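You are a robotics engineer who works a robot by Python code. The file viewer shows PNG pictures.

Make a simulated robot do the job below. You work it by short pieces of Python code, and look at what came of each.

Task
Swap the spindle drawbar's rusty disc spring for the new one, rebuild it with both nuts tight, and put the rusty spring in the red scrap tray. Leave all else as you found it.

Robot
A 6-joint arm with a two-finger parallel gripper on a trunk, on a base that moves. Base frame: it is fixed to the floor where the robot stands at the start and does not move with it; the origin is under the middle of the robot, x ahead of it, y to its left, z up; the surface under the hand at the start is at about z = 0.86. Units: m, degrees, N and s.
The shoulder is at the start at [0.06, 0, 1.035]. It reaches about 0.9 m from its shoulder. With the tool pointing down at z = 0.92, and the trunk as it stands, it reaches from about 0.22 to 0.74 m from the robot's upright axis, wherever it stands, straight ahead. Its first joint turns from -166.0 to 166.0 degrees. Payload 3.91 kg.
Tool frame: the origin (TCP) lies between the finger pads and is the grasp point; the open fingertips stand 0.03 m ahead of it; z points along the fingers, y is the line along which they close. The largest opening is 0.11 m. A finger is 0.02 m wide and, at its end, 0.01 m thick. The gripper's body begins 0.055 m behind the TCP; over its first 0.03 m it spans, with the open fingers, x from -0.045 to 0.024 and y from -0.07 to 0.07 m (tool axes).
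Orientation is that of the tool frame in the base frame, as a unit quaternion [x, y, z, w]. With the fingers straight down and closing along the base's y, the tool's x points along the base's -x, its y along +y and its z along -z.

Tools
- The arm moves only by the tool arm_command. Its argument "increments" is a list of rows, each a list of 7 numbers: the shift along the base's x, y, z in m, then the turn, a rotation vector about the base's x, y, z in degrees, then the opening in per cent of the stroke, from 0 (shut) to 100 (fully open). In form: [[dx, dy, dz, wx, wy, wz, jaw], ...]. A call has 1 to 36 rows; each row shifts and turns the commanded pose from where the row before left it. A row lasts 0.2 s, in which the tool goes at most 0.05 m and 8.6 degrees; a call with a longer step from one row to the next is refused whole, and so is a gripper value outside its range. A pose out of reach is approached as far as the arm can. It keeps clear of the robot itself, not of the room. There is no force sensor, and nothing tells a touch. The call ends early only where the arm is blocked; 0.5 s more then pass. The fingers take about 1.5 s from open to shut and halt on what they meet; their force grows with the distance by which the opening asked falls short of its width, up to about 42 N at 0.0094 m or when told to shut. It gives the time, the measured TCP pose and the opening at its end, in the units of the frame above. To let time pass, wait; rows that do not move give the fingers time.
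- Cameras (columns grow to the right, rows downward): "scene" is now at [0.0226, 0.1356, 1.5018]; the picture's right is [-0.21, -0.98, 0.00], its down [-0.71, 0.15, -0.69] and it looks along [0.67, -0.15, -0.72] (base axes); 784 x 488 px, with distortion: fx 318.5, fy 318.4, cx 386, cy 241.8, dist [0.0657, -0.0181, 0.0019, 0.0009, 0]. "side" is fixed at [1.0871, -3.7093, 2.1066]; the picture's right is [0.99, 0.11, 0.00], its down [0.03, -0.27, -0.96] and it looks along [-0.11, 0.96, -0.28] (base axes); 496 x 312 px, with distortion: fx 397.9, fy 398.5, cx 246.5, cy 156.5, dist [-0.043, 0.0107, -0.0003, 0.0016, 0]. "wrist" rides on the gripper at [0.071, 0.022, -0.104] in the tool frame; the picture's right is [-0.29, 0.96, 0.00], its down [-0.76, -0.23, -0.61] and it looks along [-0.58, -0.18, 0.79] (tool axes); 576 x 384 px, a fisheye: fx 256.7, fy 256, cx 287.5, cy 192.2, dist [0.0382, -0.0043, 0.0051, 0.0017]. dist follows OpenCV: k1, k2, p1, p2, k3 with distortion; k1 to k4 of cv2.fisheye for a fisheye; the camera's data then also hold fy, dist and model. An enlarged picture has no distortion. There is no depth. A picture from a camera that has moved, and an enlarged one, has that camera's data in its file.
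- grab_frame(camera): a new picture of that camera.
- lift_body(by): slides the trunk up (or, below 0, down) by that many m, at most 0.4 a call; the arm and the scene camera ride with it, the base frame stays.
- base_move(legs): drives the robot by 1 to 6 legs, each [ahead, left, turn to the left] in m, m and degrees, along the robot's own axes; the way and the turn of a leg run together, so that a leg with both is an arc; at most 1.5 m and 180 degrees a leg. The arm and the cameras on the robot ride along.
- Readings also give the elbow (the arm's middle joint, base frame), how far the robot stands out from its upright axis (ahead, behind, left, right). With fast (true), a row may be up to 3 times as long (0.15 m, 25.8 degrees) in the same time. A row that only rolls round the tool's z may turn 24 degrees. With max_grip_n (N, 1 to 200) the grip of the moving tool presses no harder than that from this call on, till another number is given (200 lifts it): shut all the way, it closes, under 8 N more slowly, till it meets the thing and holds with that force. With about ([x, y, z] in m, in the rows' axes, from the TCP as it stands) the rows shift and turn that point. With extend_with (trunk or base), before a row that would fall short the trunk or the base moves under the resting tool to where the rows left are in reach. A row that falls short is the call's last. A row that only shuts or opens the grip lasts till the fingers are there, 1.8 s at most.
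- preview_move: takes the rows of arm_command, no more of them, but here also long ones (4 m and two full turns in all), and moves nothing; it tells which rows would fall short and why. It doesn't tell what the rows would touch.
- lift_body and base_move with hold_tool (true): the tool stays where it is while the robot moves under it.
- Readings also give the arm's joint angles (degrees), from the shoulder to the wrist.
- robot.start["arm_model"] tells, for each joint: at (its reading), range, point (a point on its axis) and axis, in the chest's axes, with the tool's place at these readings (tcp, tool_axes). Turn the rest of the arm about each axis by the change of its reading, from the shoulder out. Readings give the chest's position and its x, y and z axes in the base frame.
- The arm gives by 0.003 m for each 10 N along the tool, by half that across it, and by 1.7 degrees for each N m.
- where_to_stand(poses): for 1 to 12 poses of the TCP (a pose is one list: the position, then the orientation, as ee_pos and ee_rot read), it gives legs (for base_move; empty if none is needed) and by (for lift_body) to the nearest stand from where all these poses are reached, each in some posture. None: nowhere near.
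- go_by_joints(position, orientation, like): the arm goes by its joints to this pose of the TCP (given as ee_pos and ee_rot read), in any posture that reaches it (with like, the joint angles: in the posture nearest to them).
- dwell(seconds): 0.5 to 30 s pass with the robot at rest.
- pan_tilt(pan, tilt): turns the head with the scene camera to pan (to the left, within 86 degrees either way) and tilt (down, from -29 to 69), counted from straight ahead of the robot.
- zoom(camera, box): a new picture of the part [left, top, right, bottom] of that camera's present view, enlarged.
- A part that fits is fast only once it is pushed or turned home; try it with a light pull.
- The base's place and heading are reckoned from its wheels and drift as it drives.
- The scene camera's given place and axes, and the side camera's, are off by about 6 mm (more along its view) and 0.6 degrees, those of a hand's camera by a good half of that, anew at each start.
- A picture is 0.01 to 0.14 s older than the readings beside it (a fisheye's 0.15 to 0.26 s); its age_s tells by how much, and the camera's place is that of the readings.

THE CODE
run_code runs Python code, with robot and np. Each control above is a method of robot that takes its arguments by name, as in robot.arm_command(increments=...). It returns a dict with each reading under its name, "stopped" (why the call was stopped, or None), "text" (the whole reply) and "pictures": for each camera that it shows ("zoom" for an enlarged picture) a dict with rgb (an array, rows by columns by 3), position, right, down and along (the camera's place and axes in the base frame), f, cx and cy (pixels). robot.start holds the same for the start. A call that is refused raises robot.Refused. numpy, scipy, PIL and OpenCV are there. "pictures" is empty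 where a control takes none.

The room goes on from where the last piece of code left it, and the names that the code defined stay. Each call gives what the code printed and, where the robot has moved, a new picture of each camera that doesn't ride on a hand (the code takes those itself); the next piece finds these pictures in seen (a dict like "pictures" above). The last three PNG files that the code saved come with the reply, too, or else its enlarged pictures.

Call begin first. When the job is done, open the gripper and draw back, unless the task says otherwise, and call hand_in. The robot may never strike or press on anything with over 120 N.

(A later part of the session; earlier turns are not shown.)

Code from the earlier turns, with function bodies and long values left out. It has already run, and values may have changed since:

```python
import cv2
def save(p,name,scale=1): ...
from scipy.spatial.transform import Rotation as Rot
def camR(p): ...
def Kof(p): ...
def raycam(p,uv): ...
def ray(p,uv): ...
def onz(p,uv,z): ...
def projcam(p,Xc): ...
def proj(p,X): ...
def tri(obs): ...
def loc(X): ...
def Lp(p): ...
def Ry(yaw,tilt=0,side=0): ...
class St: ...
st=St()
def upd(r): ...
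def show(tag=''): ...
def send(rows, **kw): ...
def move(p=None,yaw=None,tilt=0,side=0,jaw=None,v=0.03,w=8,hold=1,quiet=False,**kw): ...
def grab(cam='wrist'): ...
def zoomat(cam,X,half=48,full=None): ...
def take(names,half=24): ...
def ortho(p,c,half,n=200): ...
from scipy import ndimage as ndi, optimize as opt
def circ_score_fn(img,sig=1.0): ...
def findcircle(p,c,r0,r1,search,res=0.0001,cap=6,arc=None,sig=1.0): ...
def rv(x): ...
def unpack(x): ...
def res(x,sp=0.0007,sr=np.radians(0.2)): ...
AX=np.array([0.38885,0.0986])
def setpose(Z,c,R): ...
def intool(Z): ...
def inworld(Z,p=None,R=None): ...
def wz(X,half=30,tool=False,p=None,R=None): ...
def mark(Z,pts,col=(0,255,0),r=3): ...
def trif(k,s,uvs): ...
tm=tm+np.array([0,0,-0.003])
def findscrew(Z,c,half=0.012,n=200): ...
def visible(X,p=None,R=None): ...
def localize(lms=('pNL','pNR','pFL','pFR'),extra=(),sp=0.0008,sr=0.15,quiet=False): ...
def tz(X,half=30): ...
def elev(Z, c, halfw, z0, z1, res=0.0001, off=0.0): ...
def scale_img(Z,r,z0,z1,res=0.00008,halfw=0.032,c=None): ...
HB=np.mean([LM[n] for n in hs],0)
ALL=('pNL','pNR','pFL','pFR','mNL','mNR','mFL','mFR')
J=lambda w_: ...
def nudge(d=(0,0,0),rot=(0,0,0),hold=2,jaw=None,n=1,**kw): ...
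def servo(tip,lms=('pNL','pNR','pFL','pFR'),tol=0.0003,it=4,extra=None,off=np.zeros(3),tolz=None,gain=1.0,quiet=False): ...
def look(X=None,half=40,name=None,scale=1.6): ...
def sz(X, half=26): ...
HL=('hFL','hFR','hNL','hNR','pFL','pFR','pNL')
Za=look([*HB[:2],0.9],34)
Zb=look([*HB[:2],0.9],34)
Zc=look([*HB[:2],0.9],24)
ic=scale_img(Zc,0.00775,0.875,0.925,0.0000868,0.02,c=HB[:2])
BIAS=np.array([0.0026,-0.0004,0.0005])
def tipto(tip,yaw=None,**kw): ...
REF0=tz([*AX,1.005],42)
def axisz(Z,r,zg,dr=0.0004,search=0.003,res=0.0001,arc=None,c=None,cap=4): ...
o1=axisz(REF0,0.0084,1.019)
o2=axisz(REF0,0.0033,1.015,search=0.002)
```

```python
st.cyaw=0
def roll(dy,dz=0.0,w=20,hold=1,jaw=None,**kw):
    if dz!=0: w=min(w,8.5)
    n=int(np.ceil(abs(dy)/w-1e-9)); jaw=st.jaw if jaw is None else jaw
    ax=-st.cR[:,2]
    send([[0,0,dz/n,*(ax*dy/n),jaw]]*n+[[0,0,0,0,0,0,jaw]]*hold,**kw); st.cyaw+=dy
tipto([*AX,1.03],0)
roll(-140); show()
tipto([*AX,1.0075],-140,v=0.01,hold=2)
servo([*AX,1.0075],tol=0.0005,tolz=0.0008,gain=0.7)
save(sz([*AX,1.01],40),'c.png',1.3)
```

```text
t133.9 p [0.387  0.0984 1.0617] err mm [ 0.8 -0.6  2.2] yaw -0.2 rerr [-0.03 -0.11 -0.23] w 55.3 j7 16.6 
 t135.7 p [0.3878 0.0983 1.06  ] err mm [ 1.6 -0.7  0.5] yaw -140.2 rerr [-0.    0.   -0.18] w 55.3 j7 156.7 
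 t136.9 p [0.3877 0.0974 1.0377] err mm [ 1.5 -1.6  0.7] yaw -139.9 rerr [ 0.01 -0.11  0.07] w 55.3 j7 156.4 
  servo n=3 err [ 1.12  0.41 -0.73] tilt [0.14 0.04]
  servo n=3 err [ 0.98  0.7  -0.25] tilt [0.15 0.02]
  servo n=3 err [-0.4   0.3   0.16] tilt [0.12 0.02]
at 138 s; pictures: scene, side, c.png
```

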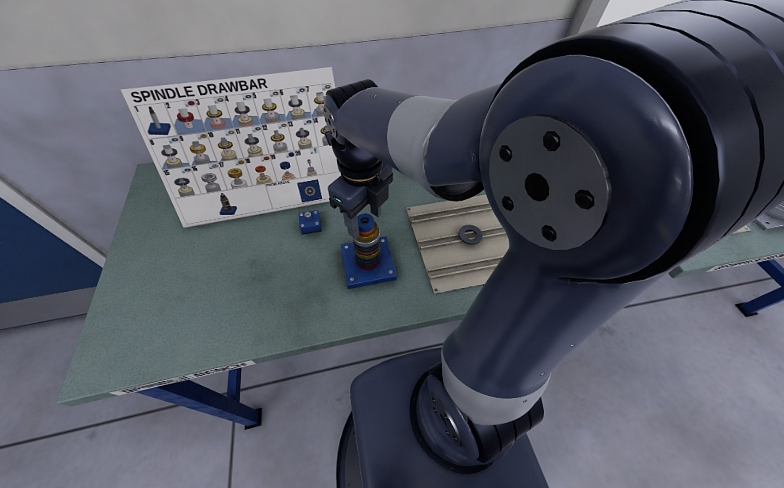

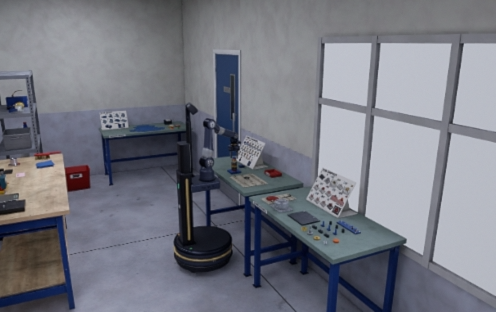

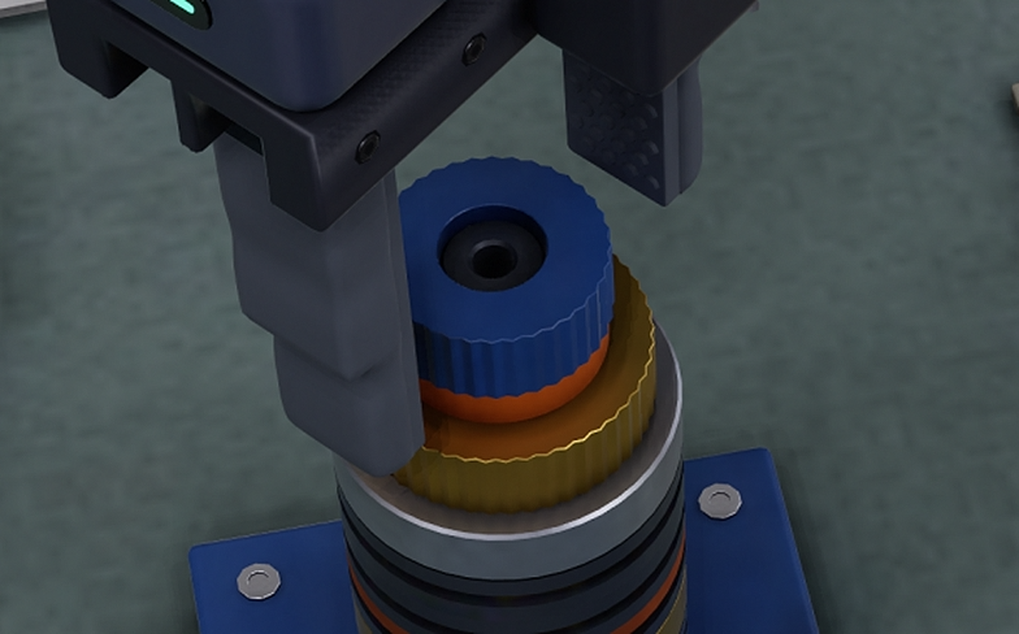

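```python
def knurl(Z,ztop,r,N,chan,c=None,span=30):
    # phase (deg, world, within one tooth) of the far-side outline
    c=AX if c is None else c
    d=c-np.array(Z['position'][:2]); a0=np.arctan2(d[1],d[0])
    th=a0+np.radians(np.linspace(-span,span,400)); rr=r+np.linspace(-0.0025,0.0025,100)
    T,Rr=np.meshgrid(th,rr); X=np.c_[c[0]+(Rr*np.cos(T)).ravel(),c[1]+(Rr*np.sin(T)).ravel(),np.full(T.size,ztop)]
    uv=proj(Z,X).astype(np.float32); im=cv2.remap(Z['rgb'],uv[:,0].reshape(T.shape),uv[:,1].reshape(T.shape),cv2.INTER_CUBIC).astype(float)
    f=(im@np.array(chan))/(im.sum(-1)+10); g=-ndi.gaussian_filter(f,(2,1),order=(1,0)); k=g[5:-5].argmax(0)+5; prof=rr[k]
    A=np.c_[np.cos(N*th),np.sin(N*th),np.ones_like(th),th-a0,(th-a0)**2]; co=np.linalg.lstsq(A,prof,rcond=None)[0]
    return (np.degrees(np.arctan2(co[1],co[0]))/N)%(360/N),np.hypot(co[0],co[1])*1e3,(prof-A@co).std()*1e3
BL=[-1,-0.5,1.5]
for N in (34,35,36,37,38): print(N,knurl(REF0,1.0188,0.0177,N,BL,span=40))
nudge(jaw=0,hold=2,max_grip_n=200); show('grip'); localize(); Z=tz([*AX,1.012],36); ims=[Z['rgb'][::-1,::-1]]
print(knurl(Z,1.0188,0.0177,36,BL))
for k in range(4):
    roll(3.5,hold=2); show(); localize(quiet=True); Z=tz([*AX,1.012],36); print('   knurl',np.round(knurl(Z,1.0188,0.0177,36,BL),2))
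ims.append(Z['rgb'][::-1,::-1]); save(np.hstack(ims),'a.png',1.3)
```

```text
34 (np.float64(2.4346375673173832), np.float64(0.13668087370475104), np.float64(0.0994080906911941))
35 (np.float64(1.7371987440986767), np.float64(0.17824839258065794), np.float64(0.058007314440260305))
36 (np.float64(1.1389997150892868), np.float64(0.19328028145026105), np.float64(0.022961665727987326))
37 (np.float64(0.5614678829847717), np.float64(0.17853955436504146), np.float64(0.05725544379263135))
38 (np.float64(9.458259566361743), np.float64(0.13755974525425285), np.float64(0.09874497295387058))
grip t139.5 p [0.3888 0.0979 1.0365] err mm [ 1.1 -1.9  0.2] yaw -139.9 rerr [-0.01  0.11  0.07] w 34.7 j7 156.4 
  loc n=3 rms 0.4 true [ 388.88   98.52 1036.76] tip-AX [ 0.01 -0.09] true-cmd [ 1.16 -1.26  0.45] tilt [-0.03 -0.02] sd [0.34 0.36 0.23]
(np.float64(0.2400376996031224), np.float64(0.19903841982914533), np.float64(0.02493446384564359))
 t140.2 p [0.3888 0.0979 1.0365] err mm [ 1.1 -1.9  0.2] yaw -137.1 rerr [ 0.11  0.01 -0.64] w 34.7 j7 153.6 
   knurl [3.6  0.2  0.03]
 t140.9 p [0.3888 0.0979 1.0365] err mm [ 1.1 -1.9  0.2] yaw -133.1 rerr [-0.   -0.   -0.15] w 34.7 j7 149.7 
   knurl [6.78 0.2  0.02]
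 t141.6 p [0.3888 0.0979 1.0366] err mm [ 1.1 -1.9  0.3] yaw -130.1 rerr [-0.13  0.09 -0.64] w 34.7 j7 146.6 
   knurl [9.63 0.2  0.03]
 t142.3 p [0.3888 0.0979 1.0366] err mm [ 1.1 -1.9  0.3] yaw -126.6 rerr [-0.02  0.11 -0.64] w 34.7 j7 143.1 
   knurl [3.97 0.2  0.02]
at 142 s; pictures: scene, side, a.png
```

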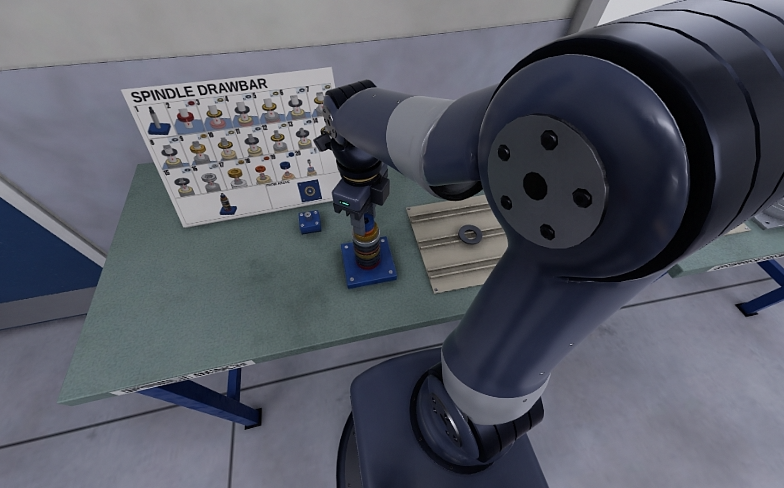

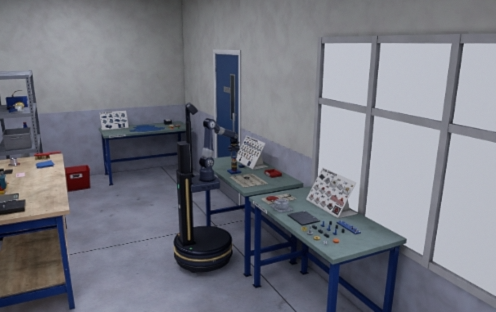

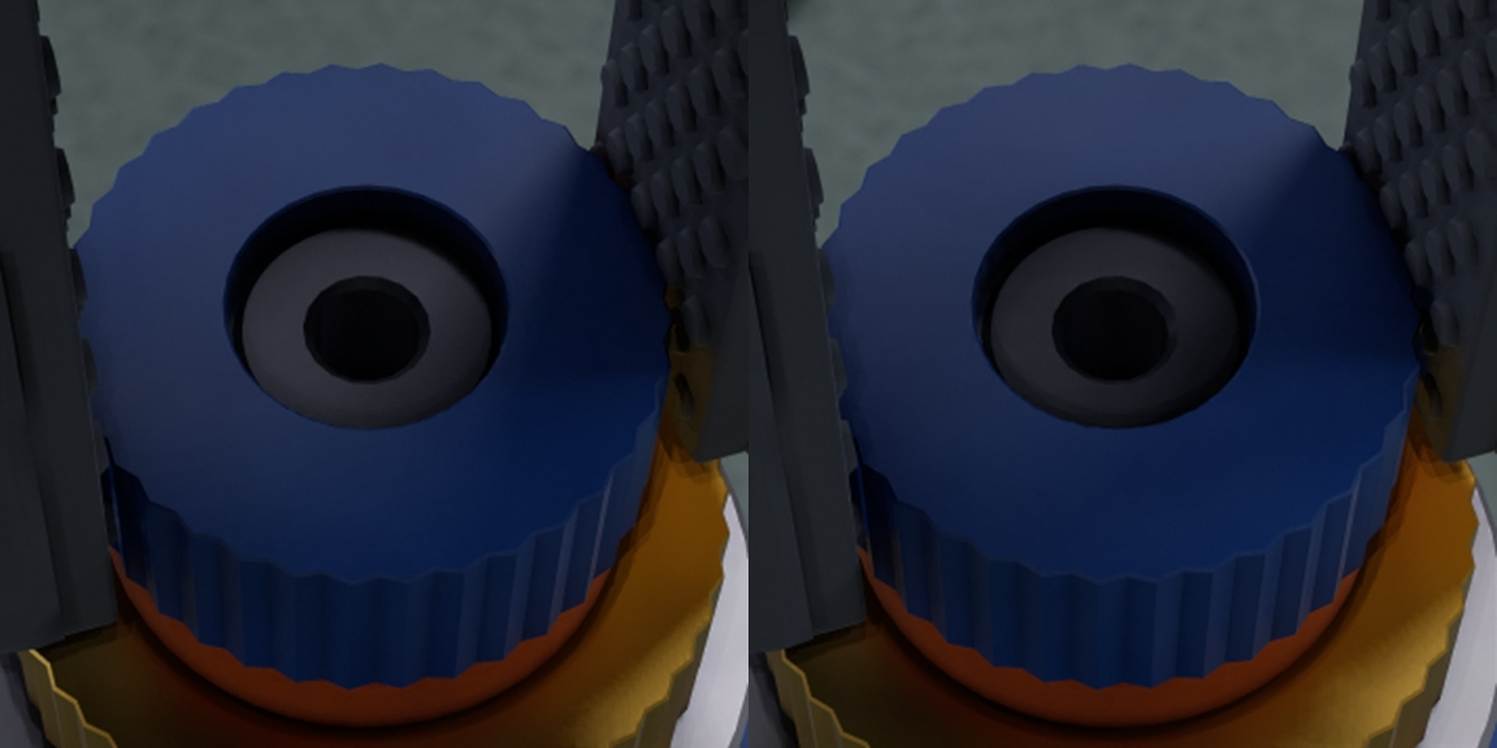

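```python
def bluez(zg=1.019,Z=None):
    Z=Z or tz([*AX,1.015],36)
    o2=axisz(Z,0.0033,1.0152,search=0.0015,dr=0.0001,cap=2); o1=axisz(Z,0.00827,zg,search=0.002,dr=0.0002)
    print('   nut z %.2f (s %.2f) hole %.2f (s %.2f, r %.2f) diff %.2f'%(o1[0]*1e3,o1[3],o2[0]*1e3,o2[3],o2[1]*1e3,(o1[0]-o2[0])*1e3),'knurl',np.round(knurl(Z,o1[0],0.0177,36,BL),2))
    return Z,o1,o2
Z,o1,o2=bluez(); turned=14
roll(60,w=8); turned+=60; show(); localize(); Z1,o1,o2=bluez()
roll(60,w=8,dz=0.0003); turned+=60; show(); localize(); Z2,o1,o2=bluez(1.02)
save(np.hstack([z['rgb'][::-1,::-1] for z in (Z,Z1,Z2)]),'a.png')
save(sz([*AX,1.01],36),'c.png',1.3)
```

```text
nut z 1019.04 (s 0.80) hole 1015.68 (s 0.65, r 3.42) diff 3.36 knurl [3.84 0.2  0.03]
 t144.3 p [0.389  0.0979 1.0368] err mm [ 1.3 -1.9  0.5] yaw -66.3 rerr [-0.   -0.   -0.25] w 34.7 j7 82.8 
  loc n=2 rms 0.4 true [ 388.97   98.35 1036.88] tip-AX [ 0.14 -0.23] true-cmd [ 1.25 -1.43  0.57] tilt [0.04 0.04] sd [0.37 0.37 0.34]
   nut z 1019.18 (s 0.79) hole 1015.47 (s 0.70, r 3.27) diff 3.71 knurl [1.25 0.19 0.03]
 t146.2 p [0.389  0.0979 1.037 ] err mm [ 1.3 -1.9  0.4] yaw -6.2 rerr [ 0.04  0.11 -0.16] w 34.7 j7 22.7 
  loc n=3 rms 0.3 true [ 389.17   98.35 1037.23] tip-AX [ 0.28 -0.19] true-cmd [ 1.45 -1.44  0.62] tilt [-0.08  0.12] sd [0.33 0.37 0.22]
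   nut z 1019.69 (s 0.82) hole 1015.70 (s 0.72, r 3.30) diff 3.99 knurl [0.52 0.2  0.02]
at 146 s; pictures: scene, side, a.png, c.png
```

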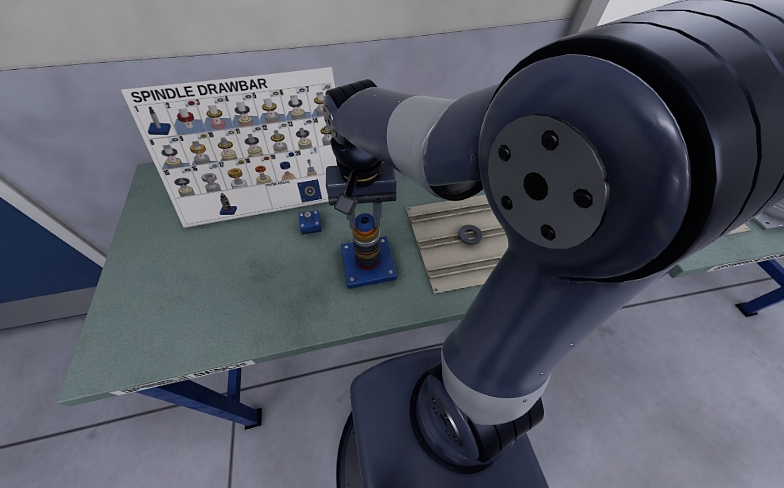

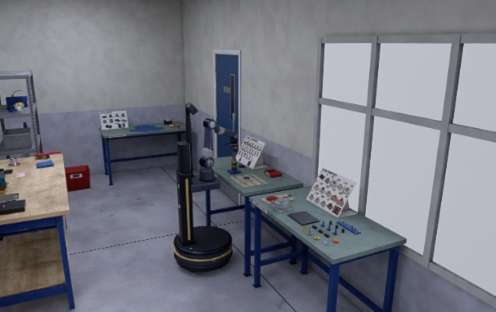

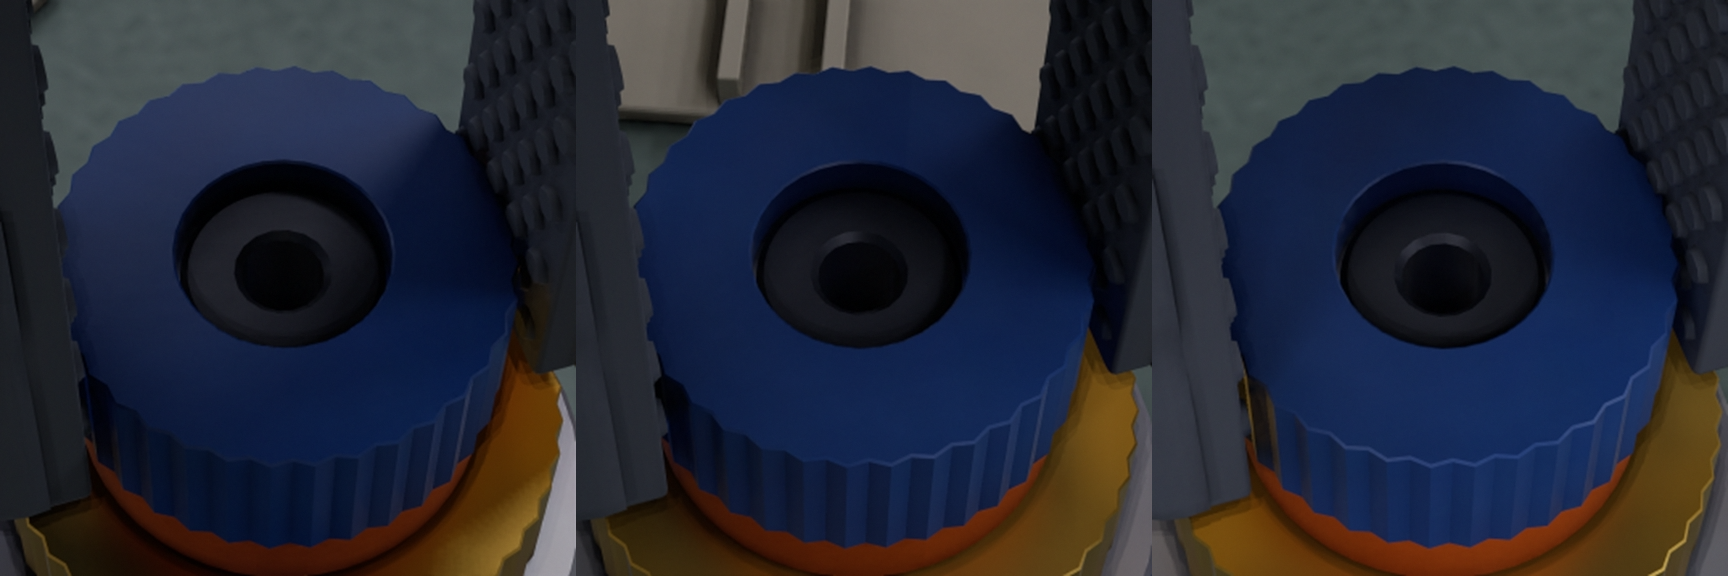

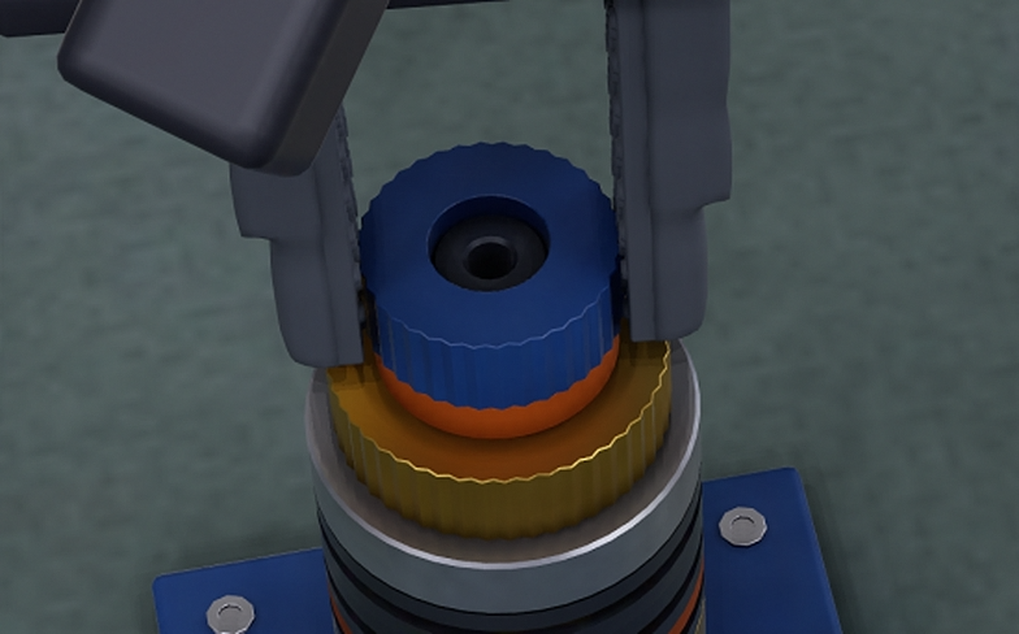

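```python
PITCH=0.0018
roll(176,dz=PITCH*176/360); turned+=176; show(); localize(); Z1,o1,o2=bluez(1.0205); print('turned',turned)
def rewind(to,opening):
    nudge(jaw=J(opening),hold=1); roll(to-st.cyaw,w=22)
rewind(-140,0.046); show(); localize(); Z2,o1,o2=bluez(1.0205)
nudge(jaw=0,hold=1); show('grip'); localize()
roll(310,dz=PITCH*310/360); turned+=310; show(); localize(); Z3,o1,o2=bluez(1.022); print('turned',turned)
save(np.hstack([z['rgb'][::-1,::-1] for z in (Z1,Z2,Z3)]),'a.png')
```

```text
t150.7 p [0.3893 0.0981 1.038 ] err mm [ 1.6 -1.7  0.5] yaw 170.1 rerr [-0.04 -0.11  0.09] w 34.7 j7 -153.4 
  loc n=3 rms 0.3 true [ 388.68   98.43 1038.03] tip-AX [-0.15 -0.19] true-cmd [ 0.96 -1.35  0.54] tilt [ 0.04 -0.05] sd [0.35 0.35 0.22]
   nut z 1020.24 (s 0.81) hole 1015.34 (s 0.78, r 3.34) diff 4.91 knurl [7.06 0.2  0.03]
turned 310
 t154.8 p [0.3895 0.0997 1.037 ] err mm [ 1.8 -0.1 -0.5] yaw -140.3 rerr [ 0.11  0.01 -0.34] w 45.7 j7 156.8 
  loc n=3 rms 0.3 true [ 390.2    99.32 1036.67] tip-AX [1.38 0.77] true-cmd [ 2.48 -0.46 -0.82] tilt [0.05 0.09] sd [0.34 0.36 0.22]
   nut z 1020.82 (s 0.80) hole 1016.02 (s 0.70, r 3.36) diff 4.81 knurl [0.34 0.19 0.03]
grip t155.8 p [0.3912 0.0997 1.0368] err mm [ 3.5 -0.1 -0.7] yaw -140.3 rerr [ 0.11  0.01 -0.25] w 34.6 j7 156.9 
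  loc n=3 rms 0.2 true [ 390.31   99.61 1036.98] tip-AX [1.44 1.04] true-cmd [ 2.58 -0.18 -0.51] tilt [-0.04  0.06] sd [0.34 0.36 0.22]
 t164.0 p [0.3911 0.0986 1.038 ] err mm [ 3.4 -1.2 -1. ] yaw 169.9 rerr [-0.15 -0.07 -0.14] w 34.6 j7 -153.2 
  loc n=3 rms 0.4 true [ 390.95   98.17 1038.37] tip-AX [ 2.13 -0.54] true-cmd [ 3.22 -1.61 -0.68] tilt [ 0.06 -0.21] sd [0.33 0.36 0.23]
   nut z 1021.00 (s 0.81) hole 1014.88 (s 0.76, r 3.36) diff 6.12 knurl [8.87 0.2  0.03]
turned 620
at 164 s; pictures: scene, side, a.png
```

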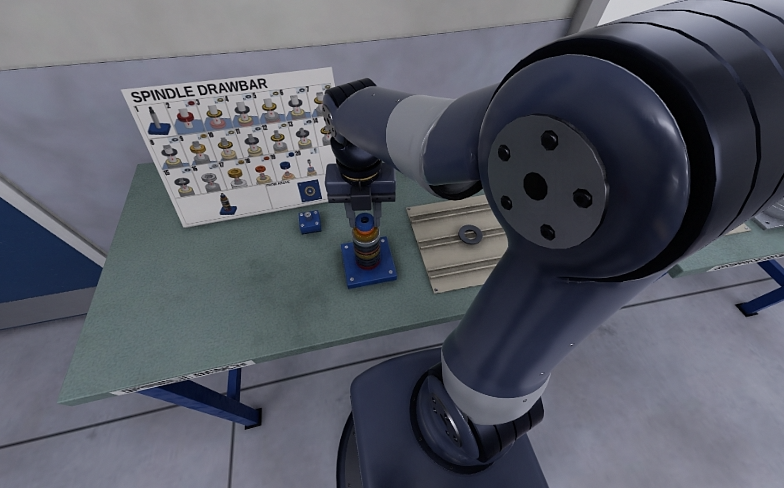

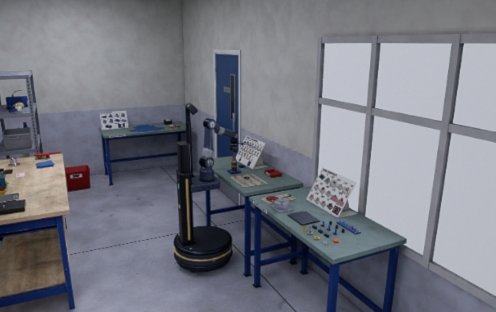

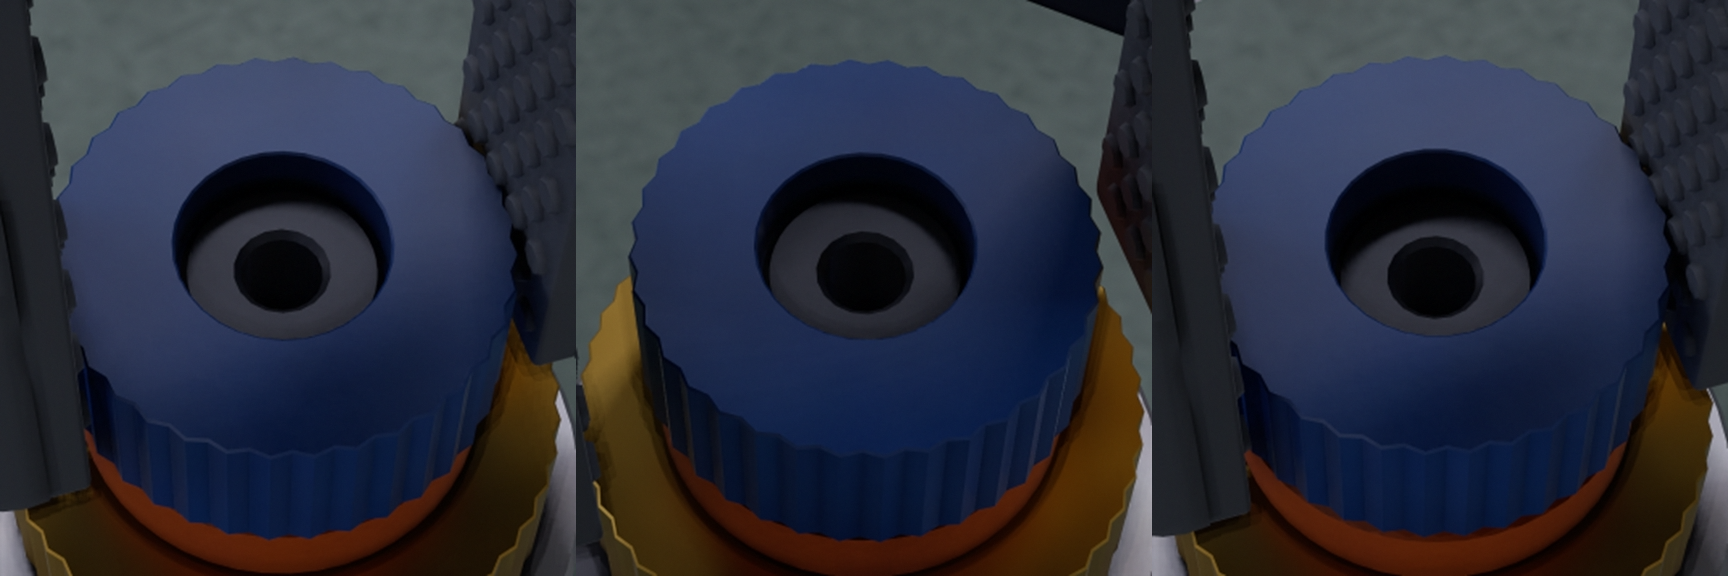

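```python
PITCH=0.0015
def pulltest(d=0.0025):
    localize(quiet=True); z0=st.tip[2]
    nudge([0,0,d],n=2); localize(quiet=True); z1=st.tip[2]
    print('   pull: hand rose %.2f of %.1f mm'%((z1-z0)*1e3,d*1e3)); return z1-z0
log=[]
for k in range(3):
    dzp=pulltest(); Z,o1,o2=bluez(1.0188+turned/360*PITCH+max(dzp,0)); log.append(Z)
    if dzp>0.0014: print('FREE?'); break
    nudge([0,0,-0.0025],hold=1)
    rewind(-140,0.046)
    servo([*AX,1.0072+turned/360*PITCH],tol=0.0005,tolz=0.001,gain=0.7,quiet=True,it=3)
    nudge(jaw=0,hold=1); localize()
    roll(310,dz=PITCH*310/360); turned+=310; show(); localize(); Z,o1,o2=bluez(1.0188+turned/360*PITCH); print('turned',turned)
save(np.hstack([z['rgb'][::-1,::-1] for z in log[-2:]+[Z]]),'a.png')
save(sz([*AX,1.01],36),'c.png',1.3)
```

```text
pull: hand rose 0.01 of 2.5 mm
   nut z 1021.40 (s 0.81) hole 1015.15 (s 0.76, r 3.36) diff 6.25 knurl [0.4  0.2  0.03]
  loc n=3 rms 0.5 true [ 388.47   98.37 1040.89] tip-AX [-0.19 -0.29] true-cmd [ 2.84 -0.   -1.72] tilt [ 0.37 -0.11] sd [0.38 0.37 0.23]
 t180.9 p [0.3885 0.0976 1.0414] err mm [ 2.9 -0.8 -2.5] yaw 170.0 rerr [-0.08 -0.21 -0.02] w 34.8 j7 -153.4 
  loc n=3 rms 0.2 true [ 388.55   98.46 1042.11] tip-AX [-0.21 -0.17] true-cmd [ 2.93  0.08 -1.79] tilt [ 0.18 -0.06] sd [0.34 0.37 0.23]
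   nut z 1022.88 (s 0.82) hole 1015.45 (s 0.74, r 3.35) diff 7.43 knurl [9.56 0.19 0.03]
turned 930
   pull: hand rose 0.02 of 2.5 mm
   nut z 1022.73 (s 0.82) hole 1015.33 (s 0.74, r 3.36) diff 7.40 knurl [0.83 0.2  0.02]
  loc n=3 rms 0.4 true [ 388.83   98.97 1039.53] tip-AX [-0.    0.28] true-cmd [ 3.21  0.6  -4.37] tilt [ 0.04 -0.16] sd [0.38 0.36 0.23]
 t195.6 p [0.3891 0.0976 1.0405] err mm [ 3.5 -0.8 -4.7] yaw 170.2 rerr [ 0.07 -0.15  0.2 ] w 34.7 j7 -153.8 
  loc n=3 rms 0.3 true [ 388.86   98.33 1040.71] tip-AX [ 0.08 -0.21] true-cmd [ 3.24 -0.04 -4.48] tilt [0.12 0.1 ] sd [0.34 0.37 0.22]
   nut z 1024.18 (s 0.82) hole 1015.30 (s 0.70, r 3.38) diff 8.89 knurl [8.13 0.2  0.03]
turned 1240
   pull: hand rose 0.04 of 2.5 mm
   nut z 1024.33 (s 0.82) hole 1015.42 (s 0.69, r 3.38) diff 8.91 knurl [1.45 0.2  0.03]
  loc n=3 rms 0.2 true [ 389.11   99.22 1041.52] tip-AX [0.24 0.55] true-cmd [ 2.14  0.53 -5.46] tilt [-0.05 -0.14] sd [0.34 0.37 0.23]
 t211.8 p [0.3896 0.0973 1.0427] err mm [ 2.7 -1.4 -5.6] yaw 170.0 rerr [ 0.    0.   -0.02] w 34.7 j7 -153.6 
  loc n=3 rms 0.2 true [ 389.41   97.83 1042.54] tip-AX [ 0.54 -0.74] true-cmd [ 2.43 -0.85 -5.74] tilt [-0.02  0.04] sd [0.34 0.37 0.22]
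   nut z 1024.70 (s 0.83) hole 1015.41 (s 0.65, r 3.36) diff 9.29 knurl [2.39 0.2  0.03]
turned 1550
at 212 s; pictures: scene, side, a.png, c.png
```

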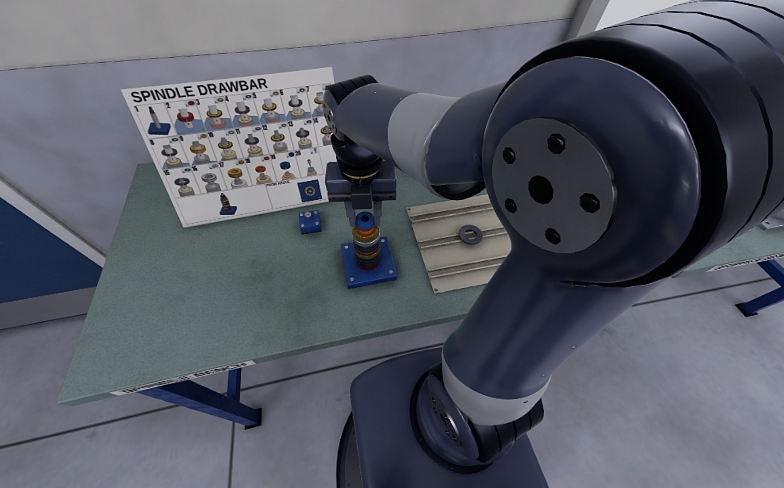

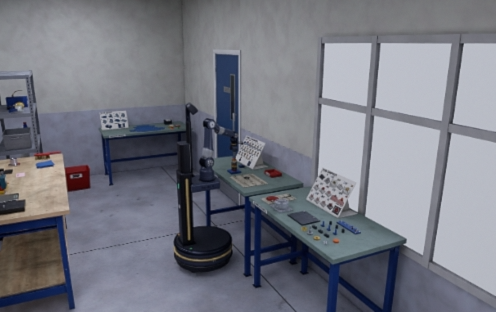

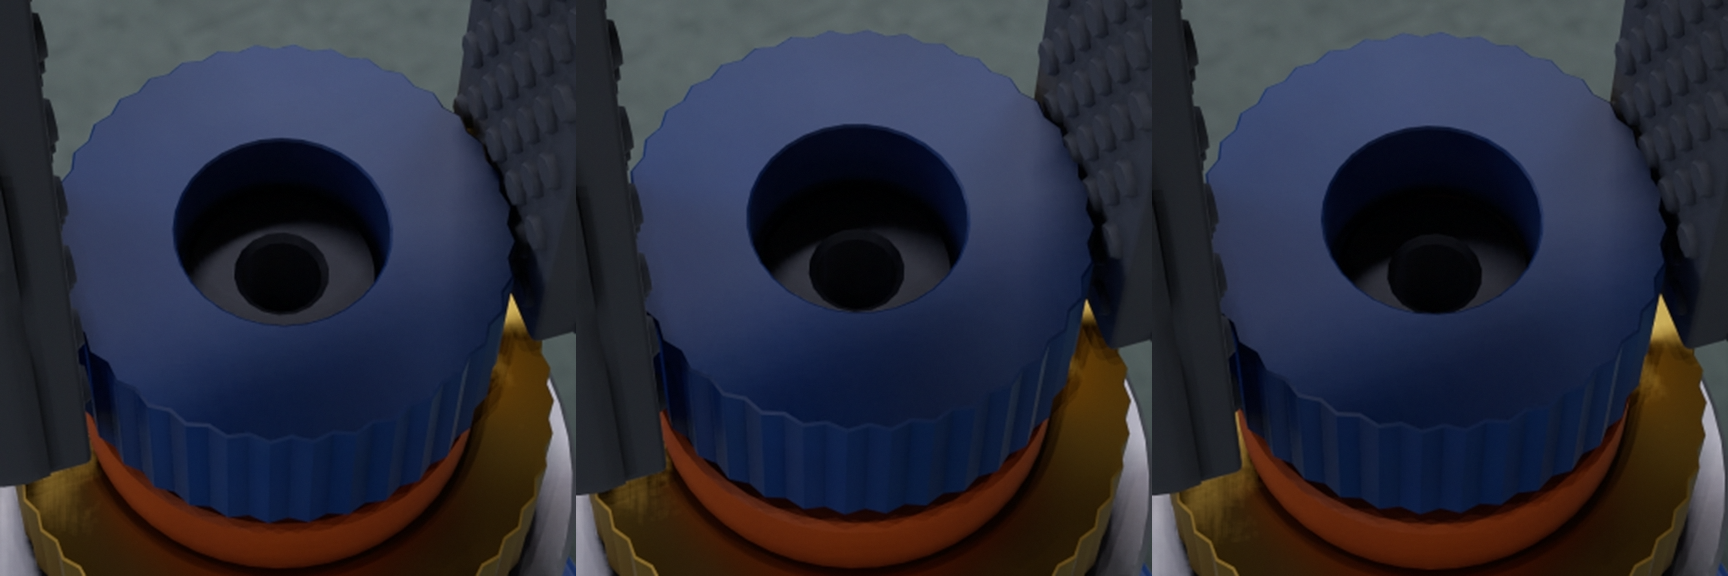

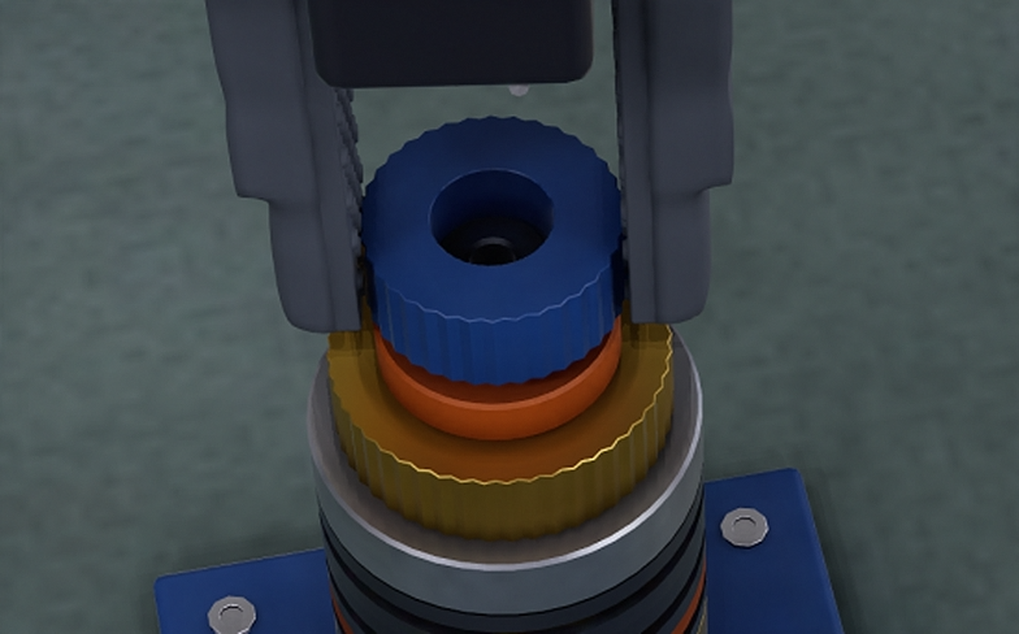

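```python
BIAS=np.zeros(3)
def sync():
    st.cp=st.tp.copy()
sync()
dzp=pulltest(); Z,o1,o2=bluez(1.0247+max(dzp,0)); show()
save(Z['rgb'][::-1,::-1],'a.png',1.3)
save(sz([*AX,1.01],36),'c.png',1.3)
```

```text
pull: hand rose 1.65 of 2.5 mm
   nut z 1026.33 (s 0.85) hole 1017.02 (s 0.60, r 3.34) diff 9.31 knurl [1.55 0.2  0.03]
 t212.7 p [0.3902 0.0982 1.0433] err mm [ 0.8  0.4 -1.7] yaw 169.9 rerr [ 0.    0.   -0.14] w 34.7 j7 -153.5
at 213 s; pictures: scene, side, a.png, c.png
```

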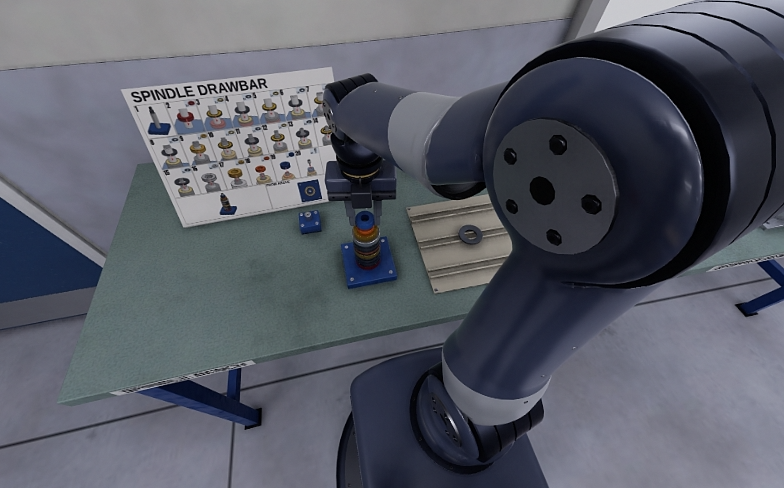

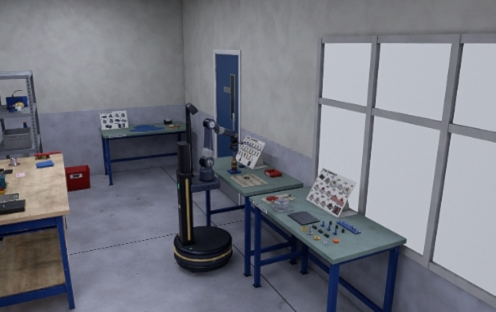

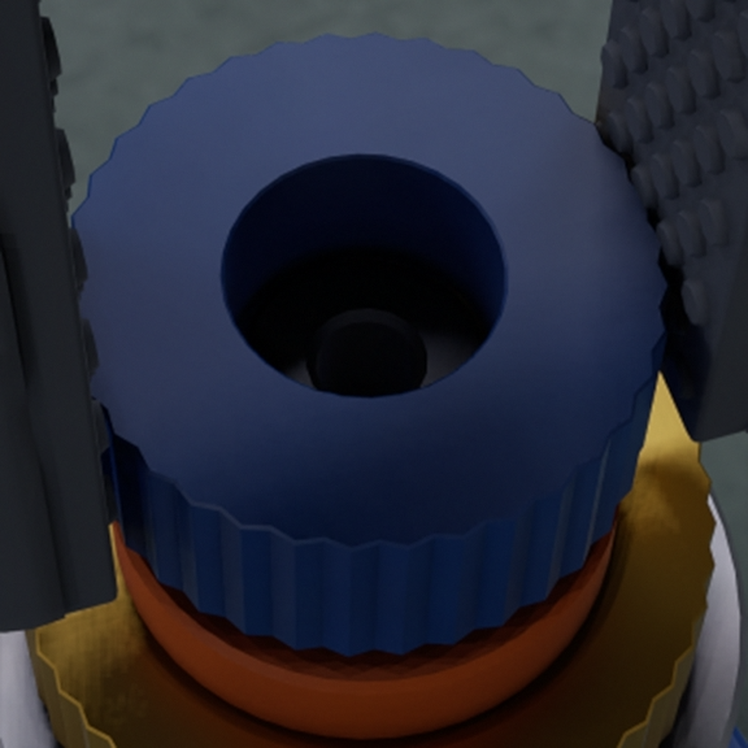

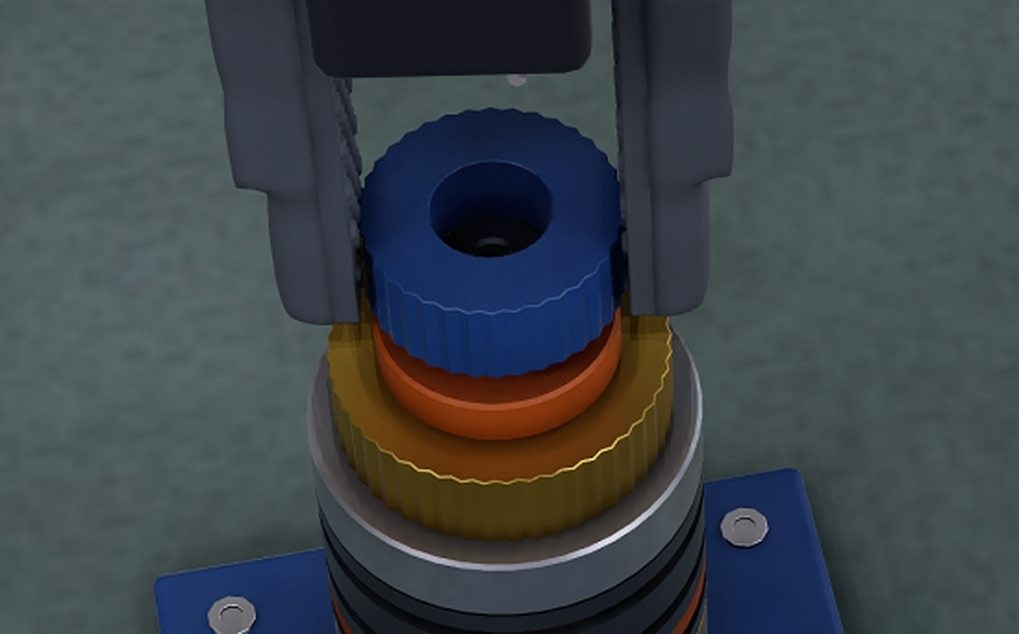

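```python
nudge([0,0,0.005],n=3); localize(); show()
nudge([0,0,0.03],n=5); localize(); show()
roll(-170); localize(); sync(); show()
def heldz(r,zg,dr=0.0003,search=0.002,arc=None,half=40):
    # held ring: circle in the tool frame; depth from the radius is weak, so assume it lies on y=0
    Z=wz([0,0,zg],half,tool=True)
    C,r_,s_,d=findcircle(Z,[0,0,zg],r-dr,r+dr,search,res=0.0001,arc=arc)
    o=tm; dd=C-o; t=(0-o[1])/dd[1]; X=o+t*dd
    t2=r/r_; X2=o+t2*dd
    return C,r_,s_,X,X2,Z
C,r_,s_,X,X2,Z=heldz(0.00827,0.018); print(C*1e3,r_,s_,X*1e3,X2*1e3)
save(Z['rgb'][::-1,::-1],'a.png',1.3)
save(sz([*AX,1.02],40),'c.png',1.3)
```

```text
loc n=3 rms 0.2 true [ 390.31   98.27 1049.38] tip-AX [ 1.47 -0.36] true-cmd [ 0.91  0.43 -0.66] tilt [ 0.02 -0.05] sd [0.37 0.39 0.23]
 t213.9 p [0.3897 0.0975 1.0495] err mm [ 0.3 -0.3 -0.5] yaw 169.9 rerr [-0.11  0.04 -0.14] w 34.7 j7 -153.4 
  loc n=3 rms 0.1 true [ 390.09   97.13 1079.73] tip-AX [ 1.24 -1.52] true-cmd [ 0.68 -0.7  -0.31] tilt [ 0.  -0.1] sd [0.42 0.42 0.25]
 t215.4 p [0.3896 0.097  1.0787] err mm [ 0.2 -0.9 -1.3] yaw 169.9 rerr [-0.11  0.04 -0.14] w 34.7 j7 -153.6 
  loc n=3 rms 0.3 true [ 389.95   97.56 1079.2 ] tip-AX [ 0.98 -0.89] true-cmd [ 0.54 -0.27 -0.84] tilt [-0.23  0.27] sd [0.42 0.45 0.26]
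 t217.7 p [0.3893 0.0969 1.0789] err mm [-0.7 -0.7 -0.3] yaw -0.1 rerr [ 0.2   0.3  -0.12] w 34.7 j7 15.9 
[-0.8114 -0.0736 18.    ] 0.008305747645104208 0.6395779556198088 [-0.5937  0.     17.6408] [-0.4743  0.0403 17.4439]
at 218 s; pictures: scene, side, a.png, c.png
```

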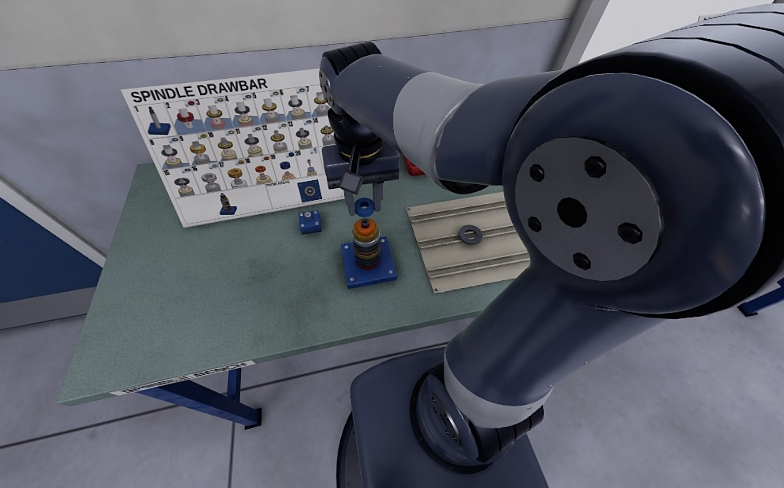

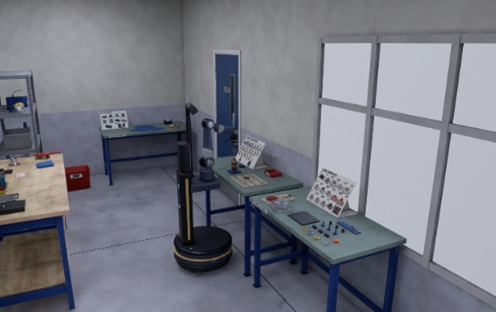

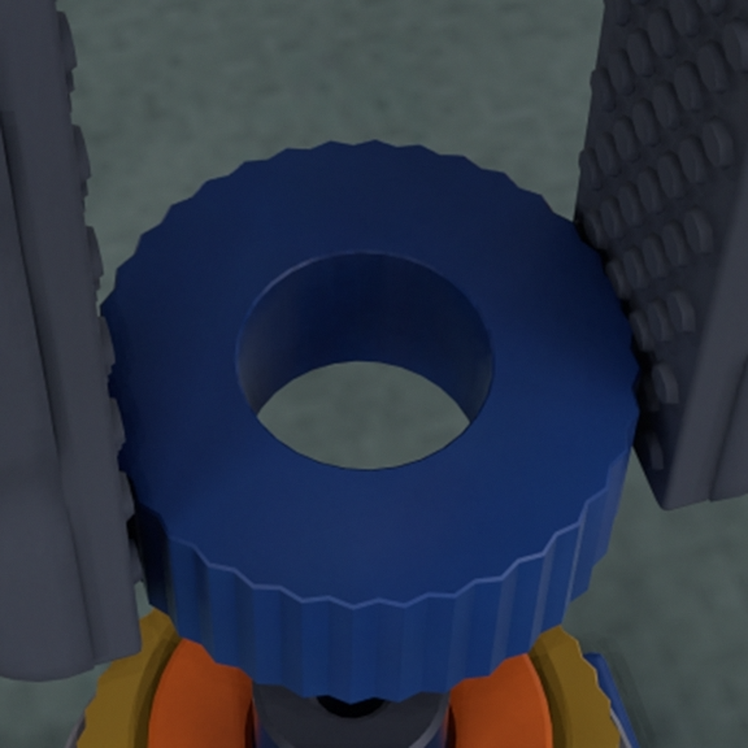

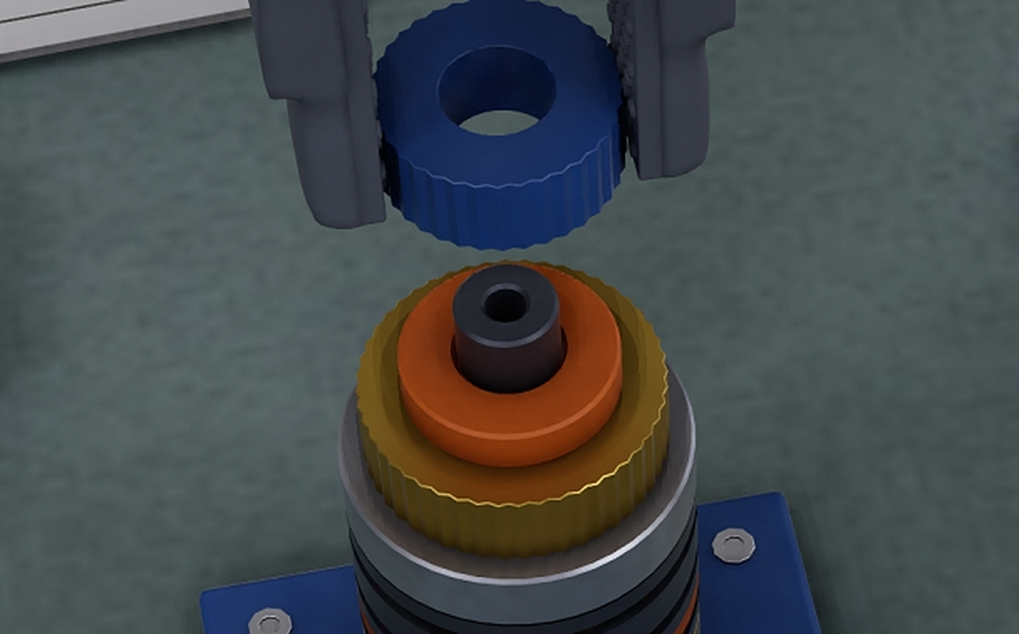

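```python
SLOT={'blue':(0.489,-0.29),'orange':(0.489,-0.195),'brass':(0.489,-0.09),'collar':(0.409,-0.27),'s12':(0.409,-0.068),'s15':(0.329,-0.28),'s14':(0.329,-0.185),'s13':(0.329,-0.09)}
RAIL=0.872
def level():
    # take out tilt and yaw error of the true pose
    e=Rot.from_matrix(Ry(st.cyaw)@st.tR.T).as_rotvec(); return np.degrees(e)
def goabove(xy,z,safe=1.05,lms=ALL):
    if st.cp[2]-0.03<safe-0.002 and np.linalg.norm(st.cp[:2]-np.array(xy))>0.01 and (st.cp[1]>0.0 or xy[1]>0.0): tipto([*st.cp[:2],safe],quiet=True,hold=0)
    if st.cp[1]>0.0 or xy[1]>0.0: tipto([*xy,safe],quiet=True,hold=0)
    else: tipto([*xy,max(z,st.cp[2]-0.03)],quiet=True,hold=0)
    tipto([*xy,z],hold=2,quiet=True); localize(lms); sync()
xy=SLOT['blue']; goabove(xy,0.90)
tipto([*xy,0.8775],v=0.008,hold=2); localize(ALL)
Za=look([*xy,0.88],45)
for k in range(4):
    nudge([0,0,-0.0015]); localize(ALL)
    if k>=1 and zprev-st.tip[2]<0.0004: break
    zprev=st.tip[2]
Zb=look([*xy,0.88],45)
save(np.hstack([z['rgb'][::-1,::-1] for z in (Za,Zb)]),'a.png',1.3)
```

```text
loc n=1 rms 0.1 true [ 488.8  -292.08  931.11] tip-AX [  99.86 -390.55] true-cmd [-0.2  -2.08  1.11] tilt [-0.17  0.25] sd [0.6  0.69 0.64]
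 t224.2 p [ 0.4889 -0.2871  0.9071] err mm [-0.1  2.9 -0.4] yaw 0.1 rerr [0.28 0.16 0.1 ] w 34.7 j7 -34.2 
  loc n=0 rms 0.0 true [ 488.86 -287.12  907.1 ] tip-AX [  99.93 -385.57] true-cmd [-0.14  2.88 -0.4 ] tilt [-0.16  0.28] sd [0.8 0.8 0.8]
  loc n=0 rms 0.0 true [ 488.98 -285.78  905.5 ] tip-AX [ 100.05 -384.23] true-cmd [-0.02  4.22 -0.5 ] tilt [-0.16  0.28] sd [0.8 0.8 0.8]
  loc n=0 rms 0.0 true [ 488.78 -288.01  905.4 ] tip-AX [  99.85 -386.46] true-cmd [-0.22  1.99  0.9 ] tilt [-0.16  0.28] sd [0.8 0.8 0.8]
at 226 s; pictures: scene, side, a.png
```

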